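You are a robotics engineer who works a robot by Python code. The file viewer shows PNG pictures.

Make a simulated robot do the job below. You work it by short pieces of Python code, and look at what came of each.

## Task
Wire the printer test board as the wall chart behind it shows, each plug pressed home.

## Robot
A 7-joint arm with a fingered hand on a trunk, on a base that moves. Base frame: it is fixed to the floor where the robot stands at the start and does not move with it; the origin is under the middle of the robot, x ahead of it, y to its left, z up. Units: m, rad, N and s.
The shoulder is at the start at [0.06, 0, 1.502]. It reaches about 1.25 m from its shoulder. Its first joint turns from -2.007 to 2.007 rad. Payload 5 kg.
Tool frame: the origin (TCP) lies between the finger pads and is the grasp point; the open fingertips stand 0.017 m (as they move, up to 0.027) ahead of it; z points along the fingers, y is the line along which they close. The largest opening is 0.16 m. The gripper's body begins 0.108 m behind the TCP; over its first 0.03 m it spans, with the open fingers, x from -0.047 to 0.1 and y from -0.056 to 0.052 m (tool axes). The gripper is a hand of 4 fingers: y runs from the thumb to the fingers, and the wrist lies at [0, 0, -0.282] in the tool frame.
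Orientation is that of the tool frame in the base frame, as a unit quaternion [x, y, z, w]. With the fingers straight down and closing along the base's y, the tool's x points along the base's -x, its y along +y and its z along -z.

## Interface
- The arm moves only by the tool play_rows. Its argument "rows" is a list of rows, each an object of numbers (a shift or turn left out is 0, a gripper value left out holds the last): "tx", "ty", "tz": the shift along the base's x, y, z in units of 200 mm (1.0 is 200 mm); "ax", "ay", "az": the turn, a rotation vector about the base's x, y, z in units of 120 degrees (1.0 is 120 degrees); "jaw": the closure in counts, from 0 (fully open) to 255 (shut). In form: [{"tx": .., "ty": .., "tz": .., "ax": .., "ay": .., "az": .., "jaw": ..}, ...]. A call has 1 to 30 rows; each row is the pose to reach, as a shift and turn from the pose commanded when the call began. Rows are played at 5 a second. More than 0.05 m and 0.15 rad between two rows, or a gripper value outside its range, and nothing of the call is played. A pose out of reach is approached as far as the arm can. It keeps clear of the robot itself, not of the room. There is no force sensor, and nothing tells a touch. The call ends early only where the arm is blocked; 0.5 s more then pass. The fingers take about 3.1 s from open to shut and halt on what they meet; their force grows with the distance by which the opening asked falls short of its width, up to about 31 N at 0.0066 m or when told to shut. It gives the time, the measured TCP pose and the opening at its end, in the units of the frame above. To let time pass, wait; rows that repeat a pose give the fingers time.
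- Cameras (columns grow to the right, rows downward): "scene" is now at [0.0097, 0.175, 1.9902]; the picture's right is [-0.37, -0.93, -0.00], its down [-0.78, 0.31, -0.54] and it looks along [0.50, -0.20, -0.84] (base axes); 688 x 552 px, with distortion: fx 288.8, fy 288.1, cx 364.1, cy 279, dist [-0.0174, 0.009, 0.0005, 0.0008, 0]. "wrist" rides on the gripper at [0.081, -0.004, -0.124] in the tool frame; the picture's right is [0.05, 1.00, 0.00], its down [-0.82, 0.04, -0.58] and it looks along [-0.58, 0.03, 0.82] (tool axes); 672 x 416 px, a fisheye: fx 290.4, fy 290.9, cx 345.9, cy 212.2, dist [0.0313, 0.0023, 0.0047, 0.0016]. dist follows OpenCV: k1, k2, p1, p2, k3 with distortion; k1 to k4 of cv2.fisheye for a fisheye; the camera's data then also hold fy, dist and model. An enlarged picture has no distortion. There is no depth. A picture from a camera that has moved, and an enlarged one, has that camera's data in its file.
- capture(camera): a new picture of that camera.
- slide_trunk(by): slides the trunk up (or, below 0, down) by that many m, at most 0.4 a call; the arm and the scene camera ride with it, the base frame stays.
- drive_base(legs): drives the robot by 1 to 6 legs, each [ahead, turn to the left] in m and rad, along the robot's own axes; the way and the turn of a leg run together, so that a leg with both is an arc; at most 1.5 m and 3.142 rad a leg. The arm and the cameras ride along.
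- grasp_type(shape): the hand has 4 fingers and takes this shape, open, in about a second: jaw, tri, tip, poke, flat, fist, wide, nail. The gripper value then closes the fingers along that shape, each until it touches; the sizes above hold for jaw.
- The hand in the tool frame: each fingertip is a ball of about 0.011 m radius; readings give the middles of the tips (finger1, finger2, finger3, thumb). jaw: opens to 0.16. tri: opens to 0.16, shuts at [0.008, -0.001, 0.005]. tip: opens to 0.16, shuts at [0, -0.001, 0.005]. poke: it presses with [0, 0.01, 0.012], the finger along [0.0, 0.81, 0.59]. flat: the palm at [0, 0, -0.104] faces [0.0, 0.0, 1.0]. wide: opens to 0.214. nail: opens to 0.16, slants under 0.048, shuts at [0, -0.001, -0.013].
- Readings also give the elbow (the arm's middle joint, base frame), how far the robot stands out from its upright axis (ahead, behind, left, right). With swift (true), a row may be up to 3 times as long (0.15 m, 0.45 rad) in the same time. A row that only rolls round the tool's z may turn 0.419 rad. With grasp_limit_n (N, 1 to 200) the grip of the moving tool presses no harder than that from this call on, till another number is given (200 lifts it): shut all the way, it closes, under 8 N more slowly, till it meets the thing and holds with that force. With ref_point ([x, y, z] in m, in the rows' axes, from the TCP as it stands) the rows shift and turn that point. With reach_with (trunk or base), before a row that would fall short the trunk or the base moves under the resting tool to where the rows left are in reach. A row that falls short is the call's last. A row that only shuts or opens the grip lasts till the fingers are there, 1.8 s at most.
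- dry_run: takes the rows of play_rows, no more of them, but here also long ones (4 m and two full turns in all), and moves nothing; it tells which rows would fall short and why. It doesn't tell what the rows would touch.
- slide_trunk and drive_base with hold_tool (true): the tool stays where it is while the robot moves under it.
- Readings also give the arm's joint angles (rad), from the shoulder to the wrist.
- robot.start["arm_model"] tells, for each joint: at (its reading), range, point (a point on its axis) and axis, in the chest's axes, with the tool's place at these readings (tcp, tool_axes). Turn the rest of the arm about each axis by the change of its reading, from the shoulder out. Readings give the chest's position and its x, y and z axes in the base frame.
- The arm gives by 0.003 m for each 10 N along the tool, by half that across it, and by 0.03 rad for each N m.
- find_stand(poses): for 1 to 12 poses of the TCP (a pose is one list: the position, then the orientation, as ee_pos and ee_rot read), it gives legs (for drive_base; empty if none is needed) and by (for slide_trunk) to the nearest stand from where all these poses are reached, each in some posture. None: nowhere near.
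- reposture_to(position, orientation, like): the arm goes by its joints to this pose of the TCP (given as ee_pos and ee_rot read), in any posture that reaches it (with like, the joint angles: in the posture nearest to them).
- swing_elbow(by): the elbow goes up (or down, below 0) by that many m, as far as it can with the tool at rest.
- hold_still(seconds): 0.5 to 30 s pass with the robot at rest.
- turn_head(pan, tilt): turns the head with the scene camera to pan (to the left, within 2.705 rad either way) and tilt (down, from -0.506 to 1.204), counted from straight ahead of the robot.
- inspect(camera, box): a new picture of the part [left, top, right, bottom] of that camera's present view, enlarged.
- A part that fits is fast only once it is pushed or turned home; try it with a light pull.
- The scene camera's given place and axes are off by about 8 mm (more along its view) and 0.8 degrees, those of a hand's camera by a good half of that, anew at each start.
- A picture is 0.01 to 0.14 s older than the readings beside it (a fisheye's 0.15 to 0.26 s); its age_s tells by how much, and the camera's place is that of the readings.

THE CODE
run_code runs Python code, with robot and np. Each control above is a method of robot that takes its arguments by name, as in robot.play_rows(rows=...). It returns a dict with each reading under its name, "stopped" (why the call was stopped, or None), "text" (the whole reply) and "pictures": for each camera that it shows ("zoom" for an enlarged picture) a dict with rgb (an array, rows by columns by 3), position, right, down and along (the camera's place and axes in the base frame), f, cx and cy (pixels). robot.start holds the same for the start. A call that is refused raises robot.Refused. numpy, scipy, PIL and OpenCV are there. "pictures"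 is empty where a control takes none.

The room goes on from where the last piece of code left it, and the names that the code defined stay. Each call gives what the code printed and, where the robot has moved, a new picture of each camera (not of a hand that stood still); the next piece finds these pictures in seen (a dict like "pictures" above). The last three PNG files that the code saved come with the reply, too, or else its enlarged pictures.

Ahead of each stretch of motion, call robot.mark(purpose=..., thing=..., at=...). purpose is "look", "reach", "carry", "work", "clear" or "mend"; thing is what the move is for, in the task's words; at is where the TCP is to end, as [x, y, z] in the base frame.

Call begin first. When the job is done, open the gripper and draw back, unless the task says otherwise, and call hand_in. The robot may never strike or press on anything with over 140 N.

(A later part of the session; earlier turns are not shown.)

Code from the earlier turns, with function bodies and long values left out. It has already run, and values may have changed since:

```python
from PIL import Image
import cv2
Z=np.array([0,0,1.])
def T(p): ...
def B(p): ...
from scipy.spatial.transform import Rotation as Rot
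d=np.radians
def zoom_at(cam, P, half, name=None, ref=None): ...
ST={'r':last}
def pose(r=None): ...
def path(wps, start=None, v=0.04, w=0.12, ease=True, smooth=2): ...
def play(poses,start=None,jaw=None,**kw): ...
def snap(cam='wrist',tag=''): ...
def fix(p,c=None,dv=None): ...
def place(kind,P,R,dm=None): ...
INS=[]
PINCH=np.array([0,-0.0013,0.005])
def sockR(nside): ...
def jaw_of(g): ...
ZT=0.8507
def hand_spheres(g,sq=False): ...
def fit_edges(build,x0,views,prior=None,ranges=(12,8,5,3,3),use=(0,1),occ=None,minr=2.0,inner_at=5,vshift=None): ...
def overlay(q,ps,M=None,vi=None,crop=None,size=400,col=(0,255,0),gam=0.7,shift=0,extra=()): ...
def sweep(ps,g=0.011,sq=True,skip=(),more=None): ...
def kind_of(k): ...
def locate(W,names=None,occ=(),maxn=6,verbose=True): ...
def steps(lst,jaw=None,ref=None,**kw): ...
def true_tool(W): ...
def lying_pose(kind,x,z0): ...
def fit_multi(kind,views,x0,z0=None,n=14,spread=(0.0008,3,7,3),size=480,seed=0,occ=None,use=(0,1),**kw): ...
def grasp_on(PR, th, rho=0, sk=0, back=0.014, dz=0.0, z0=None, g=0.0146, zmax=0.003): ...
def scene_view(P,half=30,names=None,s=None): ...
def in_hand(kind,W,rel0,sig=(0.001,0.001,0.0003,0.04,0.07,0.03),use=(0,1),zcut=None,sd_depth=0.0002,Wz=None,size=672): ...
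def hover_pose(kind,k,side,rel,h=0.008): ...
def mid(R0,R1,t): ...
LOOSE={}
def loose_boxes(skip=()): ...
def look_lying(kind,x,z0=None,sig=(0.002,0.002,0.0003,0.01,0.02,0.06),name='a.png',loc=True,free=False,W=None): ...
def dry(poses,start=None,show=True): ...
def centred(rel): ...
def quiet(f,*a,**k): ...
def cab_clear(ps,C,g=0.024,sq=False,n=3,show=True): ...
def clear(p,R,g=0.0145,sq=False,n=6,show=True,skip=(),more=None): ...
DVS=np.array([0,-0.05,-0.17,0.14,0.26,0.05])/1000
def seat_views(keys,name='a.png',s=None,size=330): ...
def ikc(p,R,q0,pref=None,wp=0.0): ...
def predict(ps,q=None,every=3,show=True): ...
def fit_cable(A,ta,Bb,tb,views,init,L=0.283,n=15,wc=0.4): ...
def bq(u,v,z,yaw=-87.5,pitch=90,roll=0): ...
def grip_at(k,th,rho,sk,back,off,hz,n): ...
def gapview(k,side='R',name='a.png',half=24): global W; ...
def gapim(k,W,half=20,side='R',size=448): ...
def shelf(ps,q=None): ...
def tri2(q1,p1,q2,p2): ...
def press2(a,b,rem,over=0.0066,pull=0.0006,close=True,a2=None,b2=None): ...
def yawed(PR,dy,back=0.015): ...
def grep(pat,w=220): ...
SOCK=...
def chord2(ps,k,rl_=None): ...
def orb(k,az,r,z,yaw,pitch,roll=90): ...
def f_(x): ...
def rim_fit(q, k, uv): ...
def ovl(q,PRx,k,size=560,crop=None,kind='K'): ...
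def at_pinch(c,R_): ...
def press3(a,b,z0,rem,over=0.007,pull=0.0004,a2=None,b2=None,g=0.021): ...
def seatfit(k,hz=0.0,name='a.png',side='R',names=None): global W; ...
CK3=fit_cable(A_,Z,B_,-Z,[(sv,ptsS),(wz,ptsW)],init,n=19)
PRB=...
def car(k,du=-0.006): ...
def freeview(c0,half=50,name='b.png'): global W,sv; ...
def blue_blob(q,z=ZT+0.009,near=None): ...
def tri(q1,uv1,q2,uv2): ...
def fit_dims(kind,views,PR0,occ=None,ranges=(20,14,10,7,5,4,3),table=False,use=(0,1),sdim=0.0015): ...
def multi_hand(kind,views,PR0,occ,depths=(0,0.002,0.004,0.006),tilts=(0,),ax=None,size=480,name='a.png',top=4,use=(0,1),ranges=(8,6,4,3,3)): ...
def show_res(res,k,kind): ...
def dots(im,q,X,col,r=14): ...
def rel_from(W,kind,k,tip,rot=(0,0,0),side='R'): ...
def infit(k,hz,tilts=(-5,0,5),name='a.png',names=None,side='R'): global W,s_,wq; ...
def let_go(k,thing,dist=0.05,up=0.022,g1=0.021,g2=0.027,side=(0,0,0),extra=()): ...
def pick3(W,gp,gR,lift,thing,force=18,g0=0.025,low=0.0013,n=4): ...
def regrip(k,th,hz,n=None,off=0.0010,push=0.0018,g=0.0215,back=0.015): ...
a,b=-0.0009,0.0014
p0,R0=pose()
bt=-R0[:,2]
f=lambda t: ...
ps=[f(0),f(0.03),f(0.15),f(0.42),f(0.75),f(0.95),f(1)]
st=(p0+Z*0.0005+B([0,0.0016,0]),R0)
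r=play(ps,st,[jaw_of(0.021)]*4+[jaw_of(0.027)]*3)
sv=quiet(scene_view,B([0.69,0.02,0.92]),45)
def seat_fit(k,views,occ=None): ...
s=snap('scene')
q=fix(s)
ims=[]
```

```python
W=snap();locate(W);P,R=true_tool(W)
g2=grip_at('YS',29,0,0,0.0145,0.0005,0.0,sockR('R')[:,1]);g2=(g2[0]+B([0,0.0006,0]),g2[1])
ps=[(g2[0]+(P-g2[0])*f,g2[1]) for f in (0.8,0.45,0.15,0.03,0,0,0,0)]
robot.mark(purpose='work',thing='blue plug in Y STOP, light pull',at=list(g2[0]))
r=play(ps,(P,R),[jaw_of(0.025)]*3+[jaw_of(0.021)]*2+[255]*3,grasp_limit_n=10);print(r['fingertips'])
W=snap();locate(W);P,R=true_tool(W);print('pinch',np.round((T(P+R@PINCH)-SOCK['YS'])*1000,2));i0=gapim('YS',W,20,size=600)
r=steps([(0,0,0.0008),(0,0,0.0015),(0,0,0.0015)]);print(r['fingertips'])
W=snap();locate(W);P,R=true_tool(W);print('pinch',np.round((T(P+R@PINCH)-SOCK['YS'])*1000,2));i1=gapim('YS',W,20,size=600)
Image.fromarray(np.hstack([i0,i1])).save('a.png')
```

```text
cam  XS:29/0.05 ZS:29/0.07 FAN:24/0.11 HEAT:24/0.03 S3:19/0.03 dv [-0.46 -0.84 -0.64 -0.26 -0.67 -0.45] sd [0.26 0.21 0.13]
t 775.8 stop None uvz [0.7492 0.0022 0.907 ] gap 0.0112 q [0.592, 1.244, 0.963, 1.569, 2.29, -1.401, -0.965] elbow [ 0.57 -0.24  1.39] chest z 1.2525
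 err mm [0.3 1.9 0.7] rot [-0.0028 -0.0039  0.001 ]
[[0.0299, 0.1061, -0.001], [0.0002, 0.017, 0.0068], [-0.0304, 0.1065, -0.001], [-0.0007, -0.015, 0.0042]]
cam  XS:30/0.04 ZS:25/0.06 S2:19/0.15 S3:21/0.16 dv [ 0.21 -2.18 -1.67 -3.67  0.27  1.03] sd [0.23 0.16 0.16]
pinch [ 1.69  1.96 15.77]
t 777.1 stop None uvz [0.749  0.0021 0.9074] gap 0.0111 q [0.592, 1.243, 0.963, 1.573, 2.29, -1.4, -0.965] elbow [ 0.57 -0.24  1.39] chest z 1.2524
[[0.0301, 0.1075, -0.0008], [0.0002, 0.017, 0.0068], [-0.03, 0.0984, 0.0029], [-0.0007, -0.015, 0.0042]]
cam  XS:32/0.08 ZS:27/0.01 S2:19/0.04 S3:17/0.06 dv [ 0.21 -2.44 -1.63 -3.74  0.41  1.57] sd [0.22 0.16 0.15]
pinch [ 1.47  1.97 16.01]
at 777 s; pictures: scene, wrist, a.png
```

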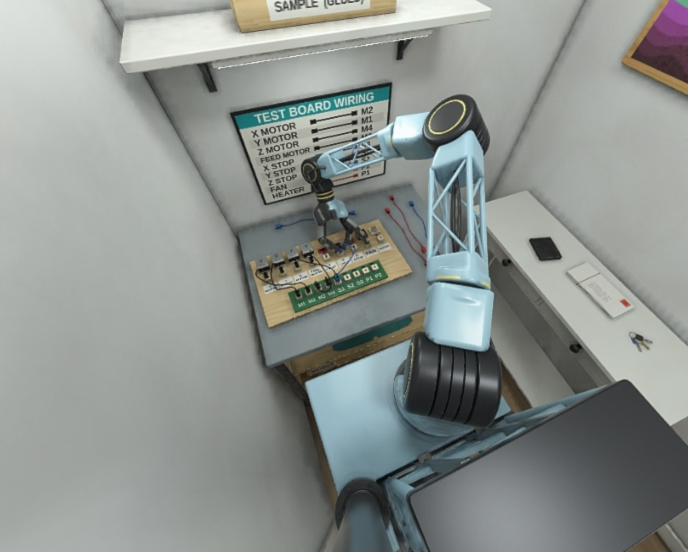

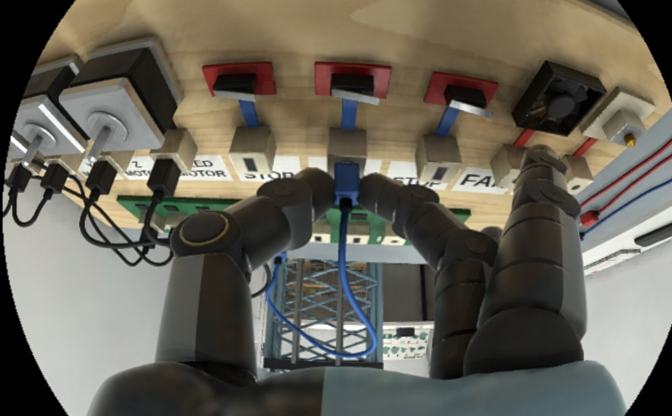

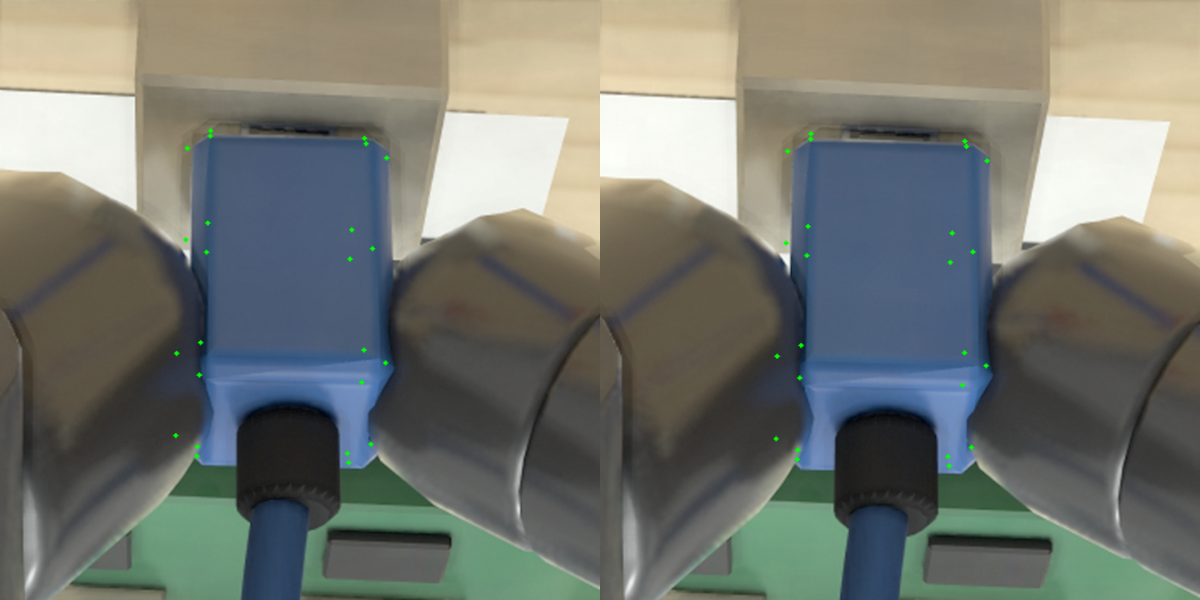

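```python
r=let_go('YS','blue plug in Y STOP',dist=0.055,up=0.03)
gapview('YS',half=16)
sv=quiet(scene_view,B([0.69,0.02,0.94]),40);wq=fix(W,None,W['dv'])
def blue_skel(q,step=14,col='b'):
    im=q['rgb'].astype(int)
    m=((im[...,2]-im[...,0]>35)&(im[...,2]-im[...,1]>18)) if col=='b' else ((im[...,0]-im[...,1]>60)&(im[...,0]-im[...,2]>60))
    dt=cv2.distanceTransform(m.astype(np.uint8),cv2.DIST_L2,3);mx=cv2.dilate(dt,np.ones((3,3)));ys,xs=np.nonzero((dt>=mx)&(dt>=1));out=[]
    for x,y in sorted(zip(xs,ys),key=lambda p:-dt[p[1],p[0]]):
        if all(np.hypot(x-a,y-b)>step for a,b,_ in out): out.append((int(x),int(y),round(float(dt[y,x]),1)))
    return out
Image.fromarray(sv['rgb']).save('b.png')
print([p[:2] for p in blue_skel(sv,22) if p[2]<6]);print([p[:2] for p in blue_skel(wq,16) if p[2]<4.5])
```

```text
min clearance [((14.3, 'f2tip', 'bootYS'), 0), ((39.0, 'f2tip', 'bootYS'), 1), ((55.7, 'f2tip', 'bootYS'), 2)]
t 779.2 stop None uvz [0.775  0.0013 0.9873] gap 0.0258 q [0.588, 1.173, 1.019, 1.504, 2.353, -1.513, -1.0] elbow [ 0.56 -0.23  1.43] chest z 1.2525
 err mm [-0.4 -1.9  1.7] rot [0. 0. 0.]
cam  XS:31/0.05 ZS:28/0.02 FAN:21/0.07 HEAT:24/0.12 S3:21/0.08 dv [-0.18 -0.48 -0.94 -1.79  0.37  0.06] sd [0.27 0.23 0.14]
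now pinch [27.8  1.1 94.6] [(60.1, 'thtip', 'bootYS'), (60.5, 'f2tip', 'bootYS'), (61.3, 'wj', 'backwall'), (66.1, 'thtip', 'plugYS')]
[(338, 212), (315, 461), (459, 277), (435, 314), (421, 332), (407, 350), (475, 233), (461, 205), (393, 367), (379, 385), (365, 402), (349, 419), (413, 188), (467, 255), (346, 174), (377, 179), (342, 460), (362, 208)]
[(418, 66), (362, 230), (351, 206), (364, 260), (337, 124), (341, 152), (341, 169), (330, 270), (346, 271), (671, 109), (343, 185), (288, 245), (302, 255), (648, 127), (634, 136), (603, 155), (620, 144), (590, 165)]
at 779 s; pictures: scene, wrist, a.png, b.png
```

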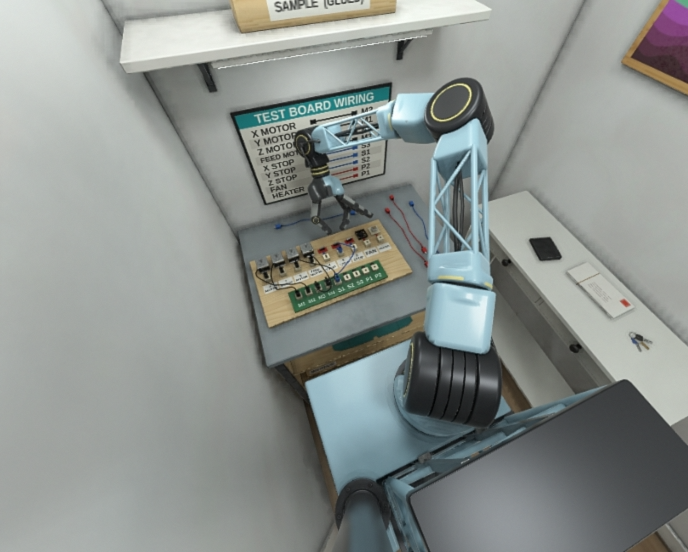

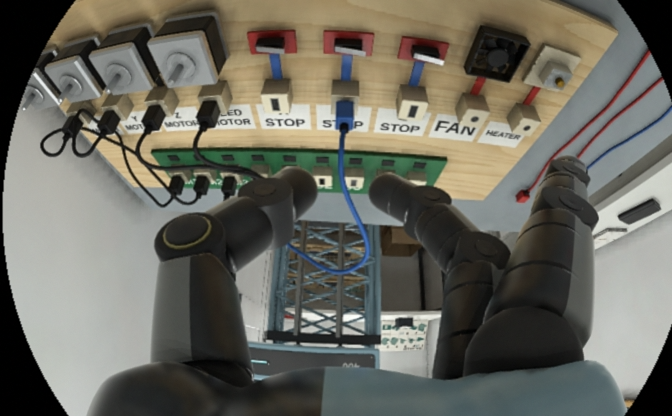

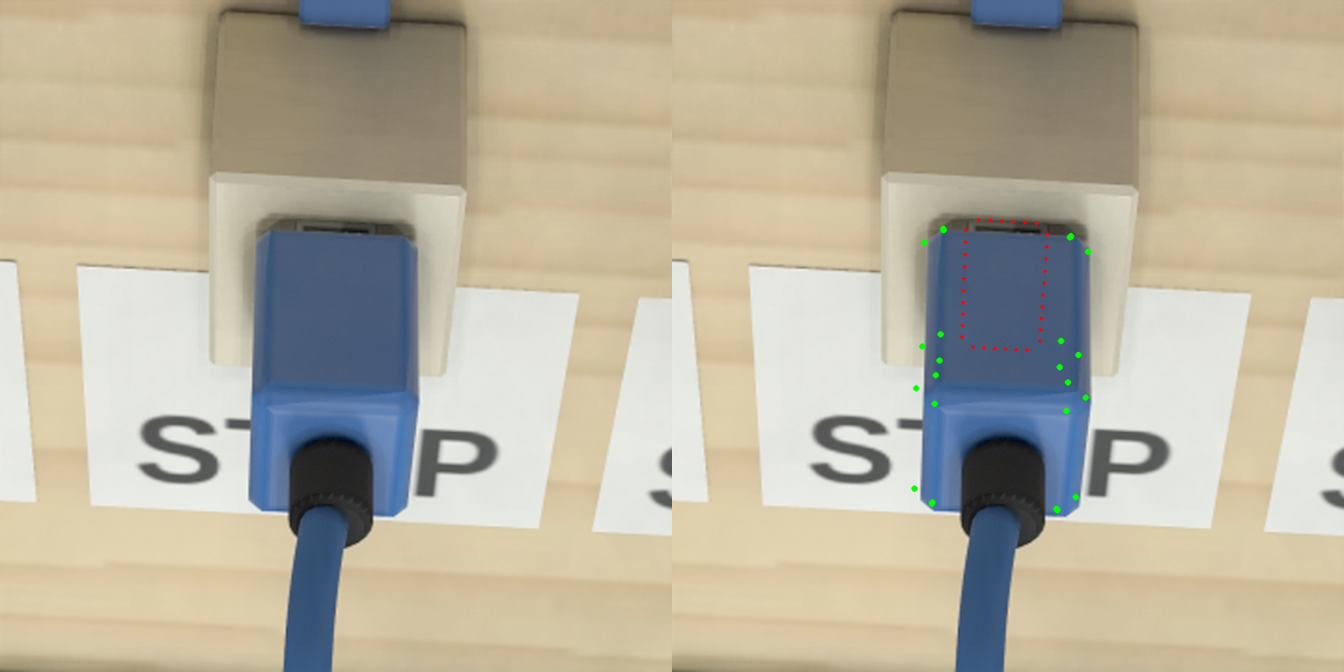

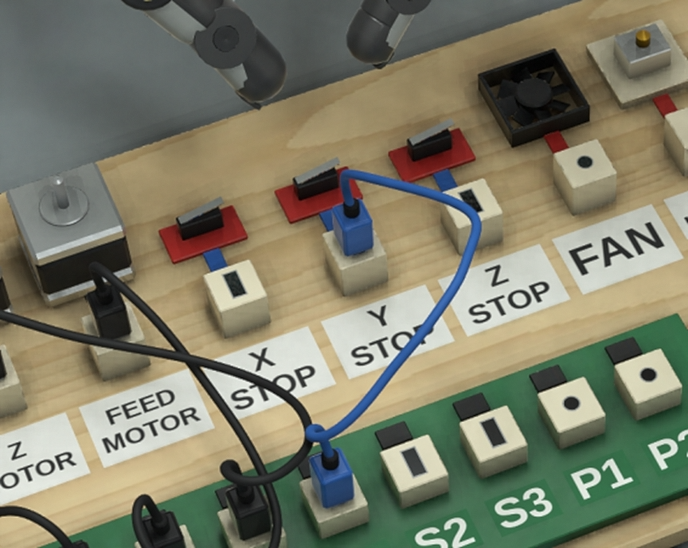

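```python
ptsS=[(459,277),(435,314),(421,332),(407,350),(475,233),(461,205),(393,367),(379,385),(365,402),(349,419),(413,188),(467,255),(346,174),(377,179),(330,434),(312,432)]
ptsW=[(362,230),(351,206),(364,260),(341,152),(341,169),(330,270),(346,271),(343,185),(288,245),(302,255)]
A_=SOCK['S1']+[0,0,0.026];B_=SOCK['YS']+[0,0,0.026]
init=[A_,(0.623,0.055,0.94),(0.615,0.04,0.965),(0.63,0.01,0.99),(0.665,-0.015,0.995),(0.70,-0.01,0.97),(0.735,0.0,0.945),B_]
CB0=fit_cable(A_,Z,B_,-Z,[(sv,ptsS),(wq,ptsW)],init,n=17);print(np.round(CB0,3))
rel_n=(lambda PR,g_:(g_[1].T@(PR[0]-g_[0]),g_[1].T@PR[1]))(PRB,quiet(grasp_on,PRB,d(35),0,0,back=0.0135,dz=0.0012))
for h in (0.03,0.01,-0.009):
    o=cab_clear([hover_pose('B','S2','R',rel_n,h)],CB0,0.014,True,1)
nm,c,rad=hand_spheres(0.014,True);hp_=hover_pose('B','S2','R',rel_n,0.01)
print([(n_,np.round(T(hp_[0]+hp_[1]@c_),3).tolist(),round(r_,3)) for n_,c_,r_ in zip(nm,c,rad) if n_.startswith('th')])
```

```text
cost 7.9
[[ 0.627  0.053  0.913]
 [ 0.626  0.057  0.93 ]
 [ 0.618  0.058  0.946]
 [ 0.61   0.049  0.959]
 [ 0.612  0.036  0.97 ]
 [ 0.617  0.022  0.98 ]
 [ 0.624  0.007  0.987]
 [ 0.634 -0.007  0.99 ]
 [ 0.648 -0.019  0.991]
 [ 0.663 -0.026  0.986]
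 [ 0.68  -0.025  0.979]
 [ 0.694 -0.019  0.971]
 [ 0.708 -0.011  0.964]
 [ 0.722 -0.004  0.956]
 [ 0.736  0.001  0.947]
 [ 0.745  0.002  0.931]
 [ 0.746  0.001  0.913]]
  cable [(np.float64(-13.2), 0, 'thpip', [0.685, -0.024, 0.977])]
  cable [(np.float64(-13.9), 0, 'thp', [0.682, -0.024, 0.978])]
  cable [(np.float64(-2.6), 0, 'thp', [0.678, -0.025, 0.98])]
[('thtip', [0.648, 0.011, 0.921], np.float64(0.013)), ('thd', [0.655, 0.006, 0.928], np.float64(0.013)), ('thdip', [0.661, 0.005, 0.938], np.float64(0.012)), ('thdip', [0.661, -0.003, 0.933], np.float64(0.012)), ('thm', [0.669, -0.005, 0.944], np.float64(0.013)), ('thm', [0.677, -0.011, 0.953], np.float64(0.013)), ('thpip', [0.685, -0.014, 0.965], np.float64(0.016)), ('thpip', [0.685, -0.02, 0.96], np.float64(0.016)), ('thp', [0.681, -0.027, 0.977], np.float64(0.015)), ('thp', [0.677, -0.038, 0.992], np.float64(0.015)), ('thp', [0.674, -0.049, 1.007], np.float64(0.015)), ('thp', [0.67, -0.059, 1.022], np.float64(0.015))]
at 779 s; pictures: none, as the robot has not moved
```

```python
p0,R0=pose();TH=np.array(ST['r']['fingertips'][3])
def thumb_at(x,R_=None):
    R_=R0 if R_ is None else R_;return B(x)-R_@TH,R_
Ru=Rot.from_rotvec(B([0,d(-12),0])).as_matrix()@R0;print(T(R0[:,2]),T(Ru[:,2]))
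w=[thumb_at((0.755,-0.05,0.987)),thumb_at((0.70,-0.083,0.979),mid(R0,Ru,0.6)),thumb_at((0.66,-0.062,0.974),Ru),thumb_at((0.66,0.0,0.972),Ru),thumb_at((0.667,0.06,0.966),Ru),thumb_at((0.676,0.115,0.954),Ru)]
ps=path(w,v=0.033);sweep(ps,0.026,False);o=cab_clear(ps,CB0,0.026,False,show=False);print([(a[0],a[2]) for a in o]);cab_clear(ps,CK3,0.026,False,2);predict(ps,show=False);print(dry(ps))
```

```text
[-0.4811 -0.0197 -0.8764] [-0.2884 -0.0197 -0.9573]
  min clearance [((48.7, 'thtip', 'bootM3'), 13), ((48.8, 'thtip', 'bootM4'), 11), ((49.1, 'f2tip', 'bootS1'), 12)]
[(np.float64(39.4), 'thtip'), (np.float64(40.9), 'thtip'), (np.float64(48.3), 'thtip'), (np.float64(49.7), 'thtip'), (np.float64(43.0), 'thdip'), (np.float64(30.1), 'thm'), (np.float64(7.8), 'thm'), (np.float64(-9.7), 'thd'), (np.float64(12.7), 'thtip'), (np.float64(-7.2), 'f2dip'), (np.float64(6.5), 'f2m'), (np.float64(13.0), 'f3dip'), (np.float64(-3.5), 'f3dip'), (np.float64(-8.5), 'f3d')]
  cable [(np.float64(8.0), 13, 'f2tip', [0.673, 0.06, 0.933]), (np.float64(8.6), 12, 'f2tip', [0.667, 0.057, 0.935])]
  elbow max v -0.22 max u 0.56  min q6 -1.52  q7 -1.08..-0.67  q5 2.20..2.35
True
at 779 s; pictures: scene, wrist
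```

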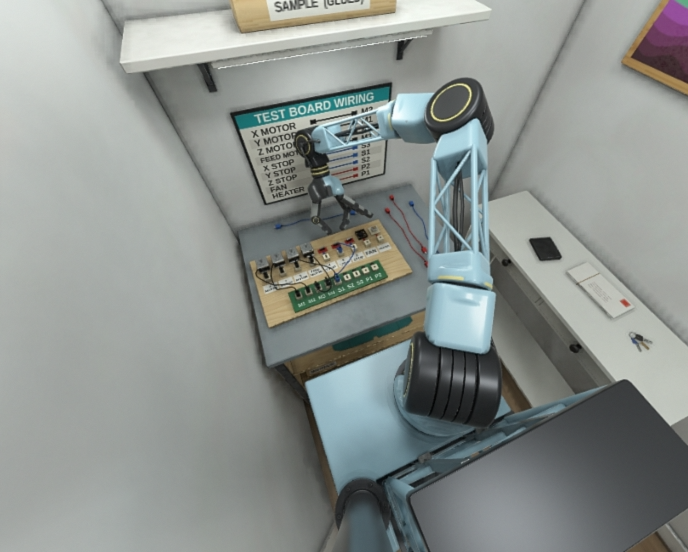

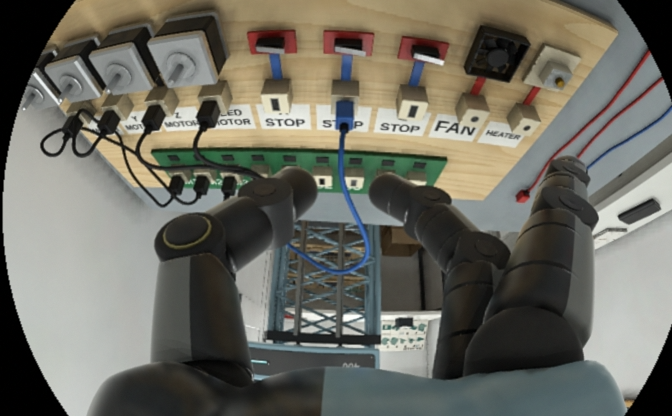

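```python
TH=np.array([0,-0.016,0.004])
w=[thumb_at((0.755,-0.056,0.987)),thumb_at((0.70,-0.083,0.979),mid(R0,Ru,0.6)),thumb_at((0.66,-0.062,0.974),Ru),thumb_at((0.66,0.0,0.972),Ru),thumb_at((0.667,0.06,0.966),Ru),thumb_at((0.676,0.112,0.955),Ru)]
ps=path(w,v=0.03)
robot.mark(purpose='work',thing='blue cable, laid aside to clear S2',at=list(ps[-1][0]))
r=play(ps,None,jaw_of(0.006))
freeview([0.69,0.05,0.94],42);seat_views(['M4','S1','YS'],'c.png')
```

```text
t 782.4 stop None uvz [0.6771 0.0984 0.9554] gap 0.0065 q [0.595, 1.065, 1.054, 1.932, 2.225, -1.133, -0.663] elbow [ 0.54 -0.22  1.47] chest z 1.2525
 err mm [-0.6  2.3 -3.6] rot [-0.0008  0.004   0.0034]
cam  XS:32/0.08 ZS:21/0.09 S2:27/0.07 S3:26/0.04 FAN:6/0.24 P1:17/0.06 dv [ 1.65  0.55 -0.18 -2.96  2.21  1.73] sd [0.19 0.26 0.16]
at 782 s; pictures: scene, wrist, b.png, c.png
```

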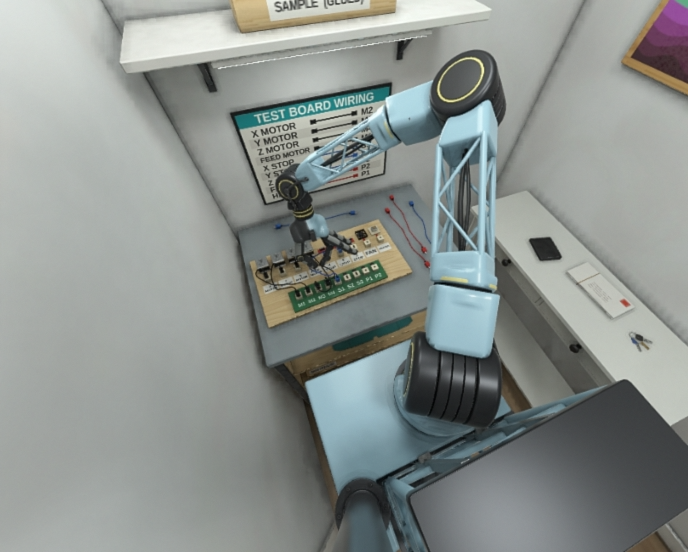

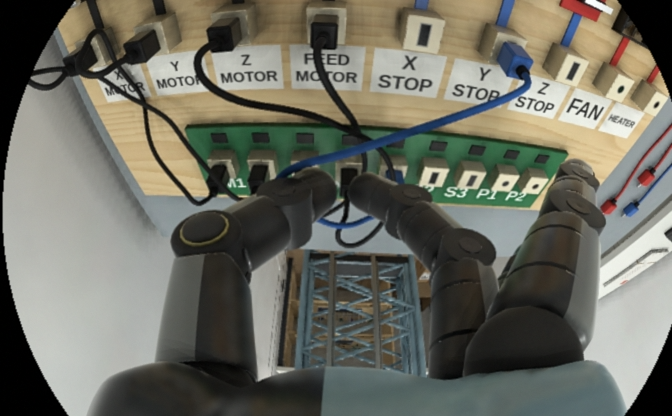

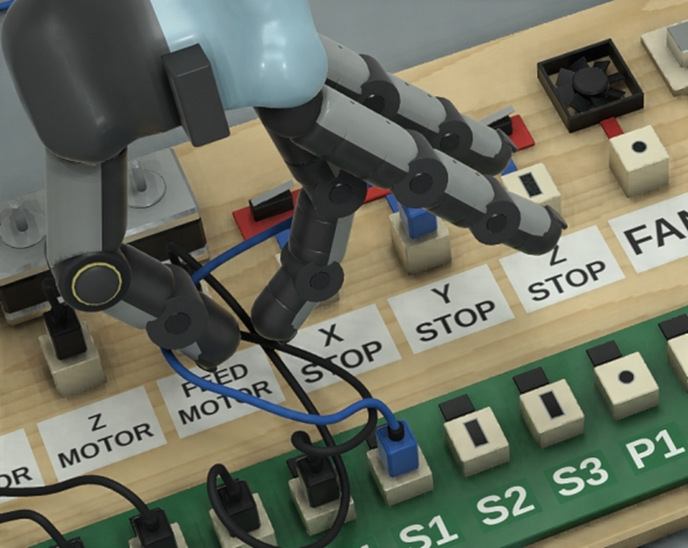

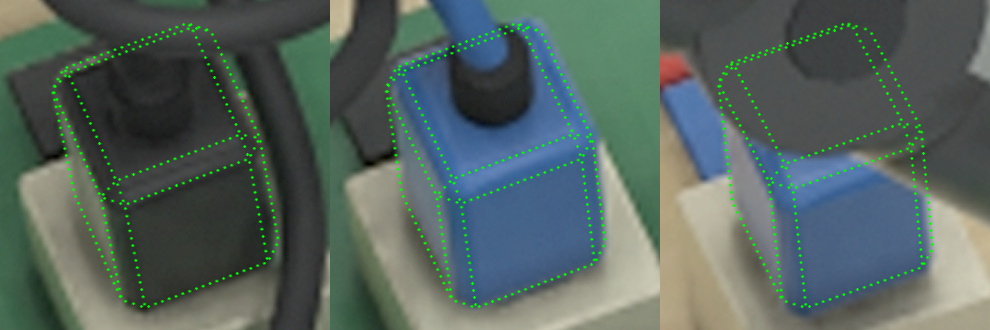

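```python
ps=path([thumb_at((0.674,0.093,0.962),Ru),thumb_at((0.676,0.075,0.995),Ru),thumb_at((0.69,0.03,1.035),Ru)],v=0.025)
robot.mark(purpose='clear',thing='blue cable',at=list(ps[-1][0]))
r=play(ps,None,[jaw_of(0.006)]*(len(ps)-2)+[jaw_of(0.026)]*2)
freeview([0.69,0.05,0.94],42);seat_views(['M4','S1','YS'],'c.png')
```

```text
t 784.2 stop None uvz [0.6932 0.0145 1.04  ] gap 0.0261 q [0.78, 0.962, 1.152, 1.908, 2.311, -1.258, -0.834] elbow [ 0.48 -0.26  1.52] chest z 1.2525
 err mm [1.5 0.4 1. ] rot [ 0.0041  0.0026 -0.0054]
cam  ZS:31/0.04 FAN:20/0.08 S2:26/0.09 S3:24/0.06 P1:19/0.09 HEAT:20/0.17 dv [-0.73 -1.39 -0.65  2.92  0.08  1.59] sd [0.31 0.39 0.17]
at 784 s; pictures: scene, wrist, b.png, c.png
```

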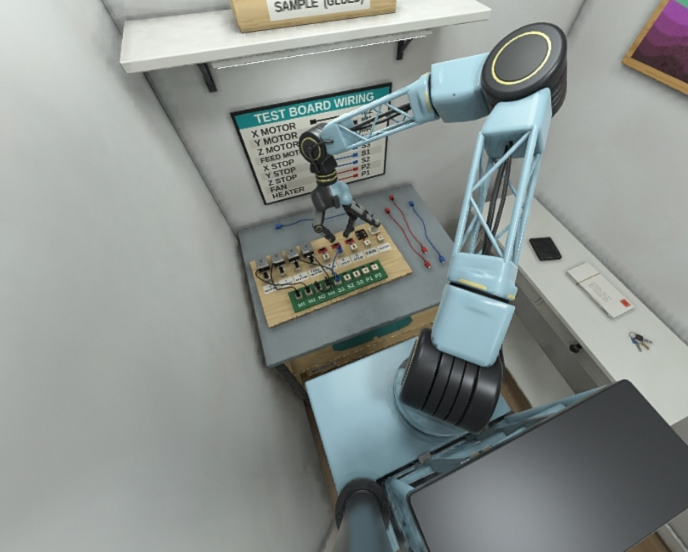

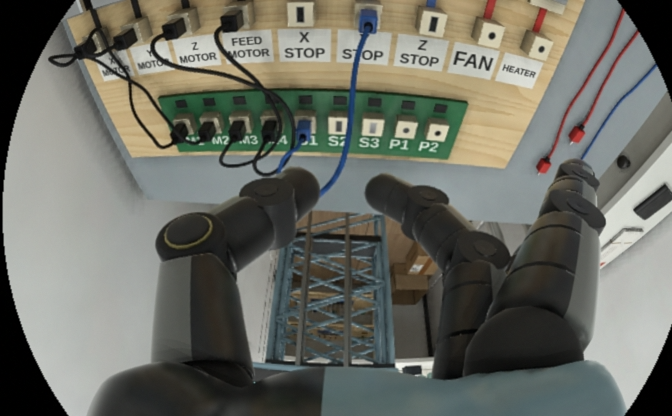

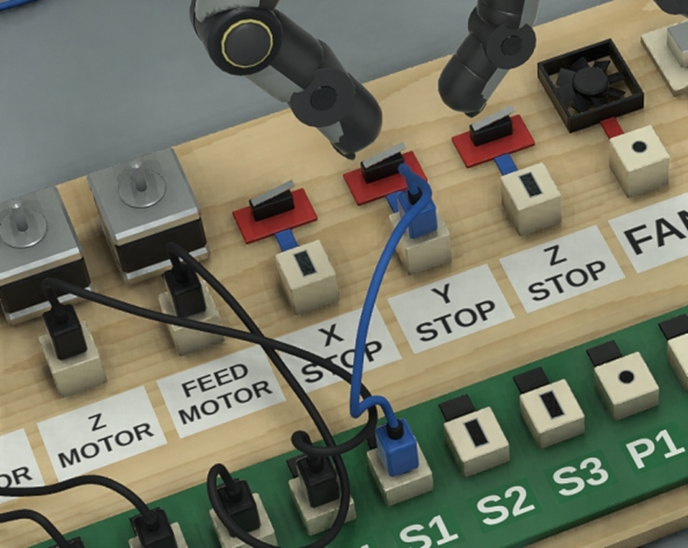

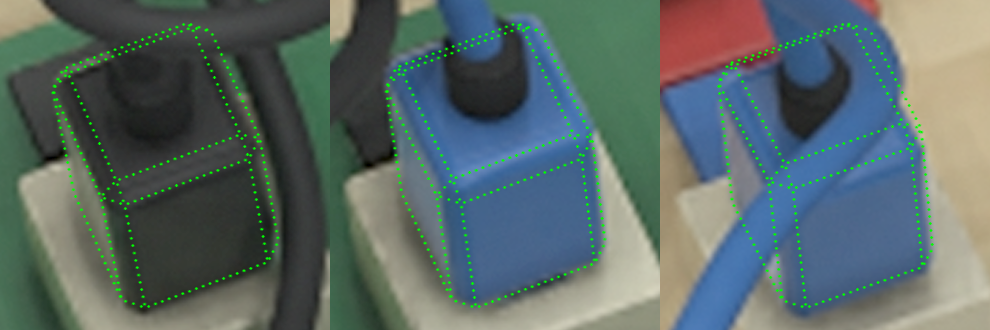

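```python
wq=fix(W,None,W['dv'])
ptsS=[(404,166),(420,185),(424,200),(405,222),(385,252),(370,292),(362,340),(357,385),(355,410),(368,402),(385,404)]
ptsW=[(358,35),(355,70),(353,110),(349,145),(338,175),(323,192),(280,168),(292,152)]
init=[A_,(0.625,0.06,0.94),(0.61,0.07,0.965),(0.61,0.06,0.995),(0.64,0.04,1.0),(0.68,0.015,0.98),(0.725,0.0,0.95),B_]
CB0=fit_cable(A_,Z,B_,-Z,[(sv,ptsS),(wq,ptsW)],init,n=17);print(np.round(CB0,3))
for h in (0.03,0.01,-0.009): cab_clear([hover_pose('B','S2','R',rel_n,h)],CB0,0.014,True,1)
s=snap('scene');ims=[]
for k in ('B2F','B2N'):
    x0=LOOSE[k][1];p=fix(zoom_at('scene',lying_pose('B',x0,ZT)[0],9,None,fix(s)),None,DVS);x_,PR_,im=fit_multi('B',[p],x0,ZT,n=5,size=400);LOOSE[k]=('B',x_);ims.append(im)
Image.fromarray(np.hstack(ims)).save('a.png')
Image.fromarray(np.hstack([gapim(k,W,14,size=500) for k in ('YS','S1')])).save('b.png')
```

```text
cost 9.0
[[0.627 0.053 0.913]
 [0.629 0.057 0.931]
 [0.623 0.066 0.944]
 [0.614 0.071 0.959]
 [0.614 0.068 0.976]
 [0.621 0.062 0.991]
 [0.633 0.054 1.002]
 [0.645 0.043 1.008]
 [0.657 0.03  1.008]
 [0.669 0.018 1.003]
 [0.683 0.012 0.994]
 [0.697 0.01  0.983]
 [0.711 0.01  0.972]
 [0.723 0.011 0.959]
 [0.734 0.01  0.945]
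 [0.742 0.007 0.929]
 [0.746 0.001 0.913]]
  cable [(np.float64(7.5), 0, 'thpip', [0.691, 0.011, 0.988])]
  cable [(np.float64(14.7), 0, 'thpip', [0.699, 0.01, 0.982])]
  cable [(np.float64(25.8), 0, 'thpip', [0.71, 0.01, 0.972])]
scores [(275, [-6.0, -1.0, 2.0]), (265, [-6.0, -0.0, 0.0]), (260, [-6.0, 0.0, -0.0]), (246, [-7.0, 2.0, -1.0])]
front [ 0.9094 -0.3845  0.8583] yaw,pitch,roll [-6.  -1.   2.2] lift -0.0
scores [(380, [173.0, -2.0, -1.0]), (378, [173.0, -2.0, -0.0]), (366, [173.0, -2.0, 1.0]), (366, [173.0, -2.0, 1.0])]
front [ 0.5753 -0.3499  0.8584] yaw,pitch,roll [173.   -1.6  -1.3] lift -0.0
at 784 s; pictures: a.png, b.png
```

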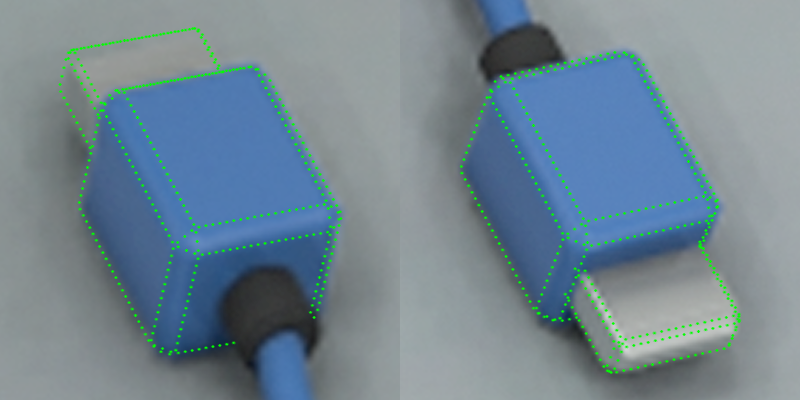

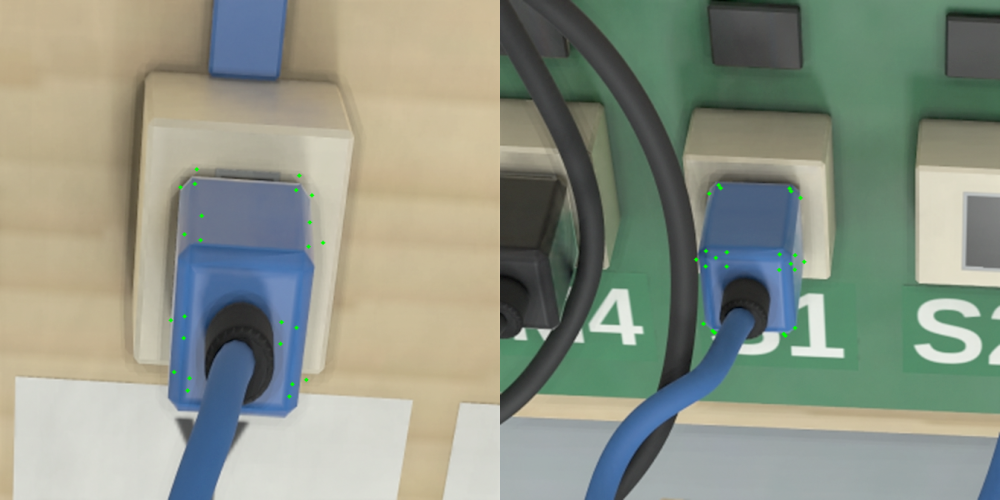

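```python
xB=LOOSE['B2F'][1].copy();xB[4:]=0;PRB=lying_pose('B',xB,ZT)
gp,gR=grasp_on(PRB,d(34),0,0,back=0.012,g=0.0151);rel=(gR.T@(PRB[0]-gp),gR.T@PRB[1])
clear(gp,gR,0.025,False,more=loose_boxes(('B2F',)));clear(gp,gR,0.012,True,more=loose_boxes(('B2F',)))
w=[bq(0.745,-0.14,1.03,-2,50),bq(0.865,-0.345,0.955,-6,14),(gp+Z*0.02,gR)]
ps=path(w,v=0.045,w=0.135);ps+=[ps[-1]];sweep(ps,0.026,False,more=loose_boxes());cab_clear(ps,CB0,0.026,False,1);predict(ps,every=4);shelf(ps)
if dry(ps):
    robot.mark(purpose='reach',thing='blue lead, plug for S2',at=list(gp))
    r=play(ps,None,jaw_of(0.026))
    W,xB,PRB=look_lying('B',xB,sig=(0.0015,0.0015,0.0003,0.02,0.02,0.03),loc=False)
    P,R=true_tool(W);print('tool-gp',np.round(T(P-gp)*1000,1))
```

```text
pinch over axis mm 5.3, finger3 over table mm -13.1, hand elevation 34
   [(0.1, 'thtip', 'table'), (1.2, 'f2tip', 'table'), (6.0, 'f3pip', 'table'), (41.8, 'body', 'table'), (43.8, 'thpip', 'R1F'), (52.7, 'thtip', 'R2F')]
   [(0.1, 'thtip', 'table'), (1.2, 'f2tip', 'table'), (6.9, 'f3pip', 'table'), (40.9, 'f1dip', 'table'), (41.8, 'body', 'table'), (46.9, 'thpip', 'R1F')]
  min clearance [((12.0, 'thtip', 'B2F'), 13), ((12.0, 'thtip', 'B2F'), 14), ((20.4, 'f2tip', 'B2F'), 12)]
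  cable [(np.float64(29.7), 0, 'thtip', [0.671, 0.017, 1.002])]
0 [ 0.82  0.95  1.16  1.93  2.29 -1.22 -0.84] [ 0.46 -0.28  1.53] 
4 [ 1.14  0.87  1.17  2.03  2.02 -0.86 -0.89] [ 0.35 -0.34  1.56] 
8 [ 1.28  1.    1.04  1.99  1.38 -0.48 -0.59] [ 0.31 -0.4   1.5 ] 
12 [ 1.45  1.58  1.18  1.84  0.51 -0.52 -0.37] [ 0.25 -0.49  1.23] 
14 [ 1.46  1.63  1.19  1.82  0.45 -0.51 -0.37] [ 0.25 -0.49  1.21] 
  elbow max v -0.28 max u 0.46  min q6 -1.22  q7 -0.89..-0.37  q5 0.45..2.29
  shelf (with 5 cm for brackets) 0.064  left wall 0.311
t 787.6 stop None uvz [ 0.8932 -0.386   0.8857] gap 0.0263 q [1.363, 1.44, 1.011, 1.817, 0.187, -0.438, 0.105] elbow [ 0.29 -0.48  1.29] chest z 1.2517
 err mm [-0.  -2.2 -0.2] rot [ 0.0003 -0.0014  0.0005]
search 0.66 (next -) [-2.5  0.3  0.2 -1.8 26.   0.7]
search 0.68 (next -) [-0.   0.   0.  -3.   3.   0.2]
plug front [ 0.9072 -0.3846  0.8564] yaw,pitch,roll [-5.9  1.7 -0.3] lift mm -1.3
tool-gp [-0.5 -2.2 21.5]
at 788 s; pictures: scene, wrist, a.png
```

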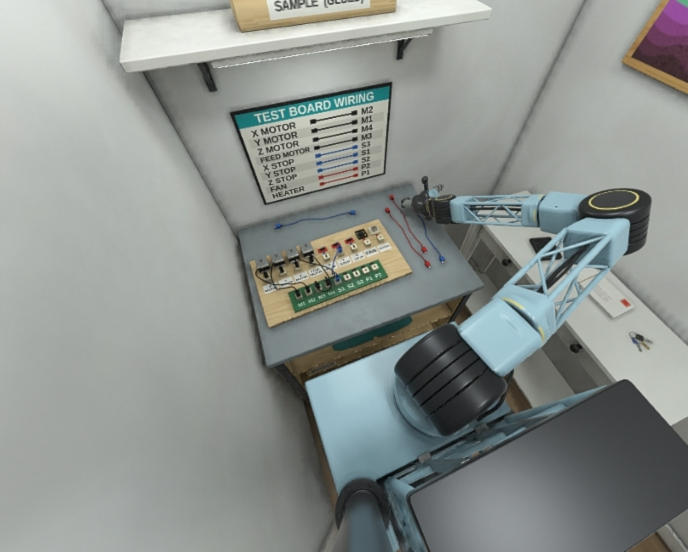

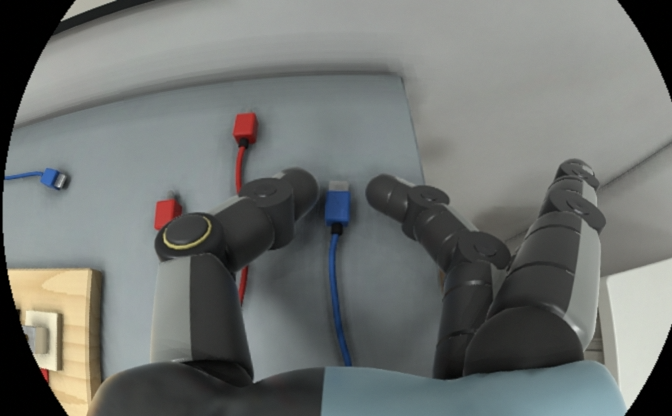

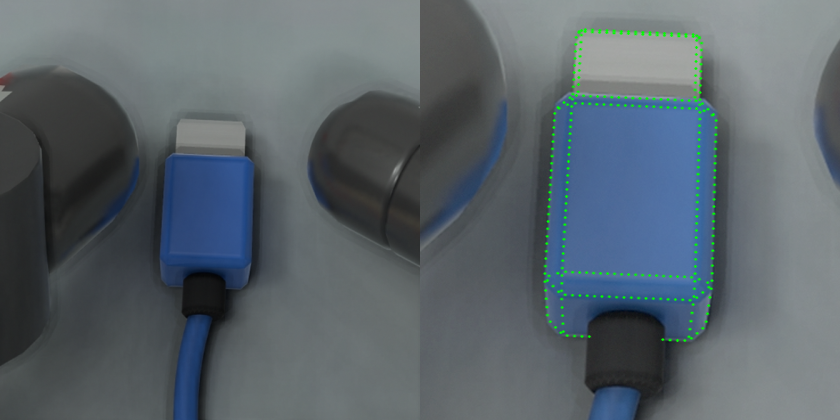

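```python
xB[0]-=0.0005;xB[4:]=0;PRB=lying_pose('B',xB,ZT)
gp,gR=grasp_on(PRB,d(34),0,0,back=0.012,g=0.0151);rel=(gR.T@(PRB[0]-gp),gR.T@PRB[1])
lift=[(gp+Z*0.004,gR),(gp+Z*0.016+B([-0.003,0,0]),gR),bq(0.898,-0.384,0.893,-6,4)]
def up_B2(): return [bq(0.862,-0.38,0.965,-7,22),bq(0.78,-0.37,1.07,-10,45),bq(0.68,-0.345,1.15,-18,55),bq(0.582,-0.27,1.165,-42,55),bq(0.517,-0.15,1.15,-68,55),bq(0.503,-0.078,1.13,-75,55)]
ps1=path(up_B2(),lift[-1]);predict(lift+ps1,every=4);shelf(lift+ps1);ok=dry(lift+ps1)
if ok:
    r=pick3(W,gp,gR,lift+[lift[-1]],'blue lead, plug for S2',low=0.0018);print(r['fingertips'])
    W=snap();rel2,im=in_hand('B',W,centred(rel),sd_depth=0.002);Image.fromarray(im).save('a.png')
```

```text
pinch over axis mm 5.3, finger3 over table mm -13.1, hand elevation 34
0 [ 1.37  1.47  1.01  1.81  0.16 -0.44  0.1 ] [ 0.29 -0.48  1.28] 
4 [ 1.17  1.04  0.76  1.85  0.6  -0.24  0.14] [ 0.35 -0.4   1.48] 
8 [ 0.43  0.62 -0.19  1.77  0.46  0.53  0.8 ] [ 0.44 -0.14  1.63] 
12 [ 0.27  0.43 -0.4   1.82  0.23  0.9   1.1 ] [ 0.38 -0.08  1.69] 
16 [ 0.1   0.19 -0.51  2.12  0.12  0.84  1.63] [ 0.28 -0.03  1.73] 
20 [-0.06 -0.01 -0.44  2.38 -0.02  0.76  2.4 ] [ 0.19 -0.02  1.75] 
23 [-0.14 -0.04 -0.34  2.47 -0.04  0.7   2.72] [ 0.17 -0.01  1.75] 
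  elbow max v -0.01 max u 0.44  min q6 -0.44  q7 0.10..2.72  q5 -0.04..0.73
  shelf (with 5 cm for brackets) 0.051  left wall 0.272
t 790.6 stop None uvz [ 0.8834 -0.3839  0.8973] gap 0.0168 q [1.349, 1.361, 0.993, 1.843, 0.342, -0.419, 0.038] elbow [ 0.29 -0.47  1.33] chest z 1.2512
 err mm [ 1.  -0.5 -5. ] rot [-0.     -0.0052 -0.0004]
[[0.0306, 0.1012, 0.0022], [-0.0003, 0.0139, 0.0048], [-0.0301, 0.0943, 0.0051], [-0.0001, -0.0196, 0.0034]]
search 0.61 (next -) [-0.2 -0.6  0.2 13.2 35.6 64.8]
d [-0.23  0.14  0.41 -6.94 -8.54  9.82] depth 0.47 rms 0.44 n 198
 theta 32.5 rho 0.3 skew 4.3  pinch in plug mm [-12.2  -1.5   6.1] tip in tool [ 7.42 -4.54 27.96]
at 791 s; pictures: scene, wrist, a.png
```

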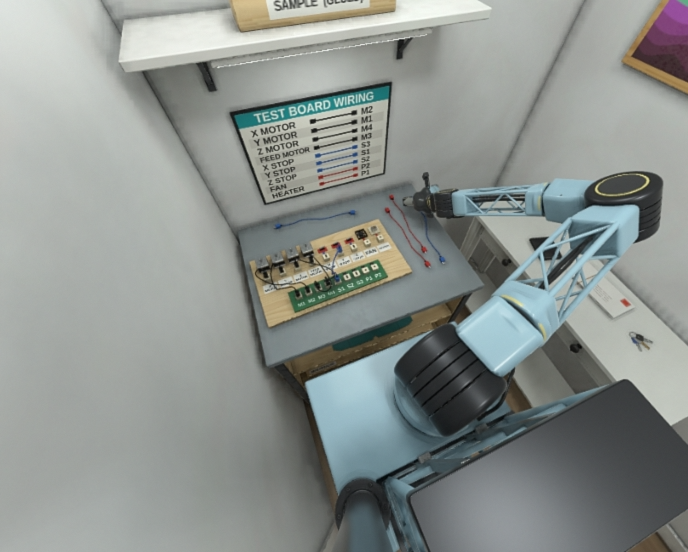

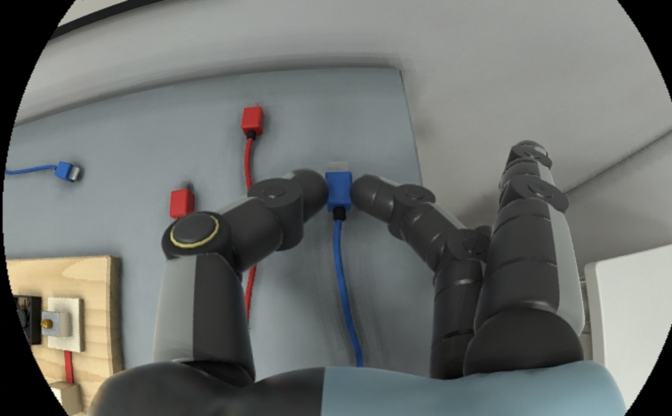

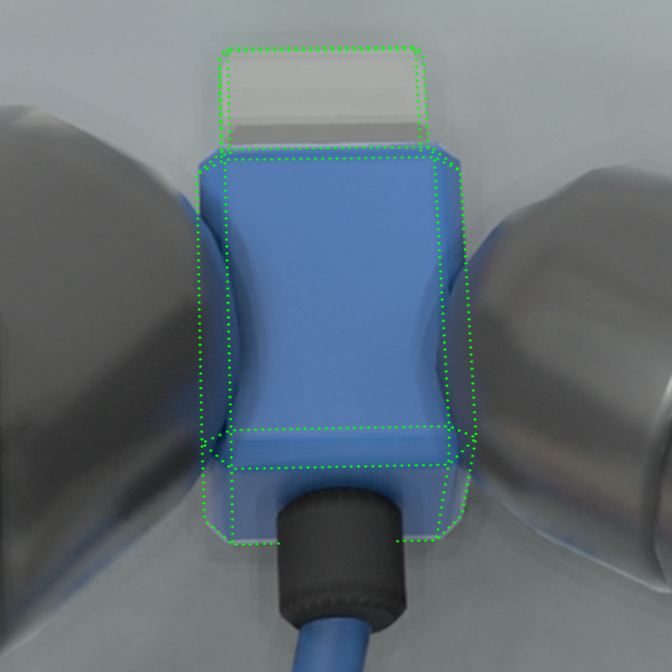

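```python
rel=rel2
def minq6(ps,q=None):
    qq=np.array(ST['r']['joint angles'] if q is None else q,float);Q=[]
    for p,R in ps: qq,e,el=ikc(p,R,qq);Q.append(np.r_[qq,e])
    return np.array(Q)
V={'a':[bq(0.862,-0.38,0.96,-22,24),bq(0.78,-0.36,1.06,-42,50),bq(0.68,-0.32,1.15,-55,60),bq(0.582,-0.25,1.165,-66,60),bq(0.517,-0.15,1.15,-73,57),bq(0.503,-0.078,1.13,-75,55)],
   'b':[bq(0.875,-0.375,0.95,-20,35),bq(0.80,-0.35,1.05,-35,62),bq(0.70,-0.31,1.145,-50,68),bq(0.59,-0.24,1.165,-64,62),bq(0.517,-0.15,1.15,-73,57),bq(0.503,-0.078,1.13,-75,55)],
   'c':[bq(0.875,-0.37,0.95,-30,30),bq(0.80,-0.34,1.05,-55,55),bq(0.70,-0.30,1.145,-70,62),bq(0.59,-0.23,1.165,-75,60),bq(0.517,-0.15,1.15,-75,57),bq(0.503,-0.078,1.13,-75,55)]}
for k,w in V.items():
    ps=path(w);Q=minq6(ps);print(k,len(ps),'max q6',Q[:,5].max().round(2),'end',np.round(Q[-1],2));print(np.round(Q[::3,[2,4,5,6]],2).tolist());shelf(ps)
```

```text
a 23 max q6 -0.43 end [ 1.74  0.23  1.68  2.44  2.74 -0.82  0.02  0.  ]
[[0.97, 0.42, -0.43, 0.05], [0.83, 1.06, -0.49, -0.03], [0.95, 1.75, -0.74, -0.44], [1.06, 2.11, -1.08, -0.55], [1.18, 2.35, -1.22, -0.5], [1.3, 2.5, -1.13, -0.35], [1.51, 2.63, -0.97, -0.2], [1.67, 2.72, -0.83, -0.0]]
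  shelf (with 5 cm for brackets) 0.020  left wall 0.371
b 24 max q6 -0.33 end [ 1.8   0.13  1.7   2.44  2.86 -0.78 -0.12  0.  ]
[[0.96, 0.43, -0.41, 0.05], [0.67, 1.33, -0.33, -0.28], [0.89, 1.95, -0.78, -0.76], [0.97, 2.25, -1.18, -0.85], [1.03, 2.44, -1.32, -0.73], [1.11, 2.58, -1.21, -0.56], [1.25, 2.74, -0.98, -0.42], [1.61, 2.86, -0.82, -0.23]]
  shelf (with 5 cm for brackets) -0.022  left wall 0.329
c 25 max q6 -0.44 end [ 1.7   0.33  1.69  2.44  2.63 -0.86  0.14  0.  ]
[[0.97, 0.41, -0.44, 0.05], [0.83, 1.01, -0.51, -0.01], [0.9, 1.62, -0.75, -0.29], [1.02, 1.99, -1.03, -0.38], [1.1, 2.24, -1.22, -0.32], [1.21, 2.43, -1.24, -0.2], [1.37, 2.53, -1.11, -0.1], [1.63, 2.58, -0.96, 0.01], [1.69, 2.63, -0.86, 0.14]]
  shelf (with 5 cm for brackets) -0.005  left wall 0.371
at 791 s; pictures: none, as the robot has not moved
```

```python
w=[bq(0.858,-0.387,0.96,-22,23),bq(0.77,-0.385,1.055,-42,46),bq(0.675,-0.355,1.15,-55,57),bq(0.58,-0.27,1.168,-66,58),bq(0.517,-0.16,1.152,-73,56),bq(0.503,-0.080,1.135,-75,55)]
ps=path(w,v=0.038);Q=minq6(ps);print(Q[:,5].max(),np.round(Q[-1],2));shelf(ps)
if dry(ps):
    del LOOSE['B2F'],LOOSE['B2N']
    robot.mark(purpose='carry',thing='blue lead to S2, laying its free plug on the front strip',at=list(hover_pose('B','S2','R',rel,0.0)[0]))
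    r=play(ps,None,255);print(r['fingertips'])
    freeview([0.51,-0.02,0.95],50);wz=fix(zoom_at('wrist',B([0.48,0.0,0.89]),50,'a.png',W),None,W['dv'])
```

```text
-0.43679253411728003 [ 1.77  0.24  1.72  2.44  2.73 -0.83  0.02  0.  ]
  shelf (with 5 cm for brackets) 0.042  left wall 0.373
t 795.7 stop None uvz [ 0.4966 -0.0797  1.1566] gap 0.0147 q [1.702, 0.449, 1.752, 2.443, 2.517, -0.955, 0.271] elbow [ 0.16 -0.21  1.71] chest z 1.2515
 err mm [-3.4 -1.3  3. ] rot [-0.005   0.0032  0.0052]
[[0.0295, 0.1046, 0.0014], [0.0003, 0.0131, 0.005], [-0.0299, 0.0928, 0.0043], [-0.0001, -0.0195, 0.004]]
cam  dv [0. 0. 0. 0. 0. 0.] sd [1. 1. 1.]
at 797 s; pictures: scene, wrist, b.png, a.png
```

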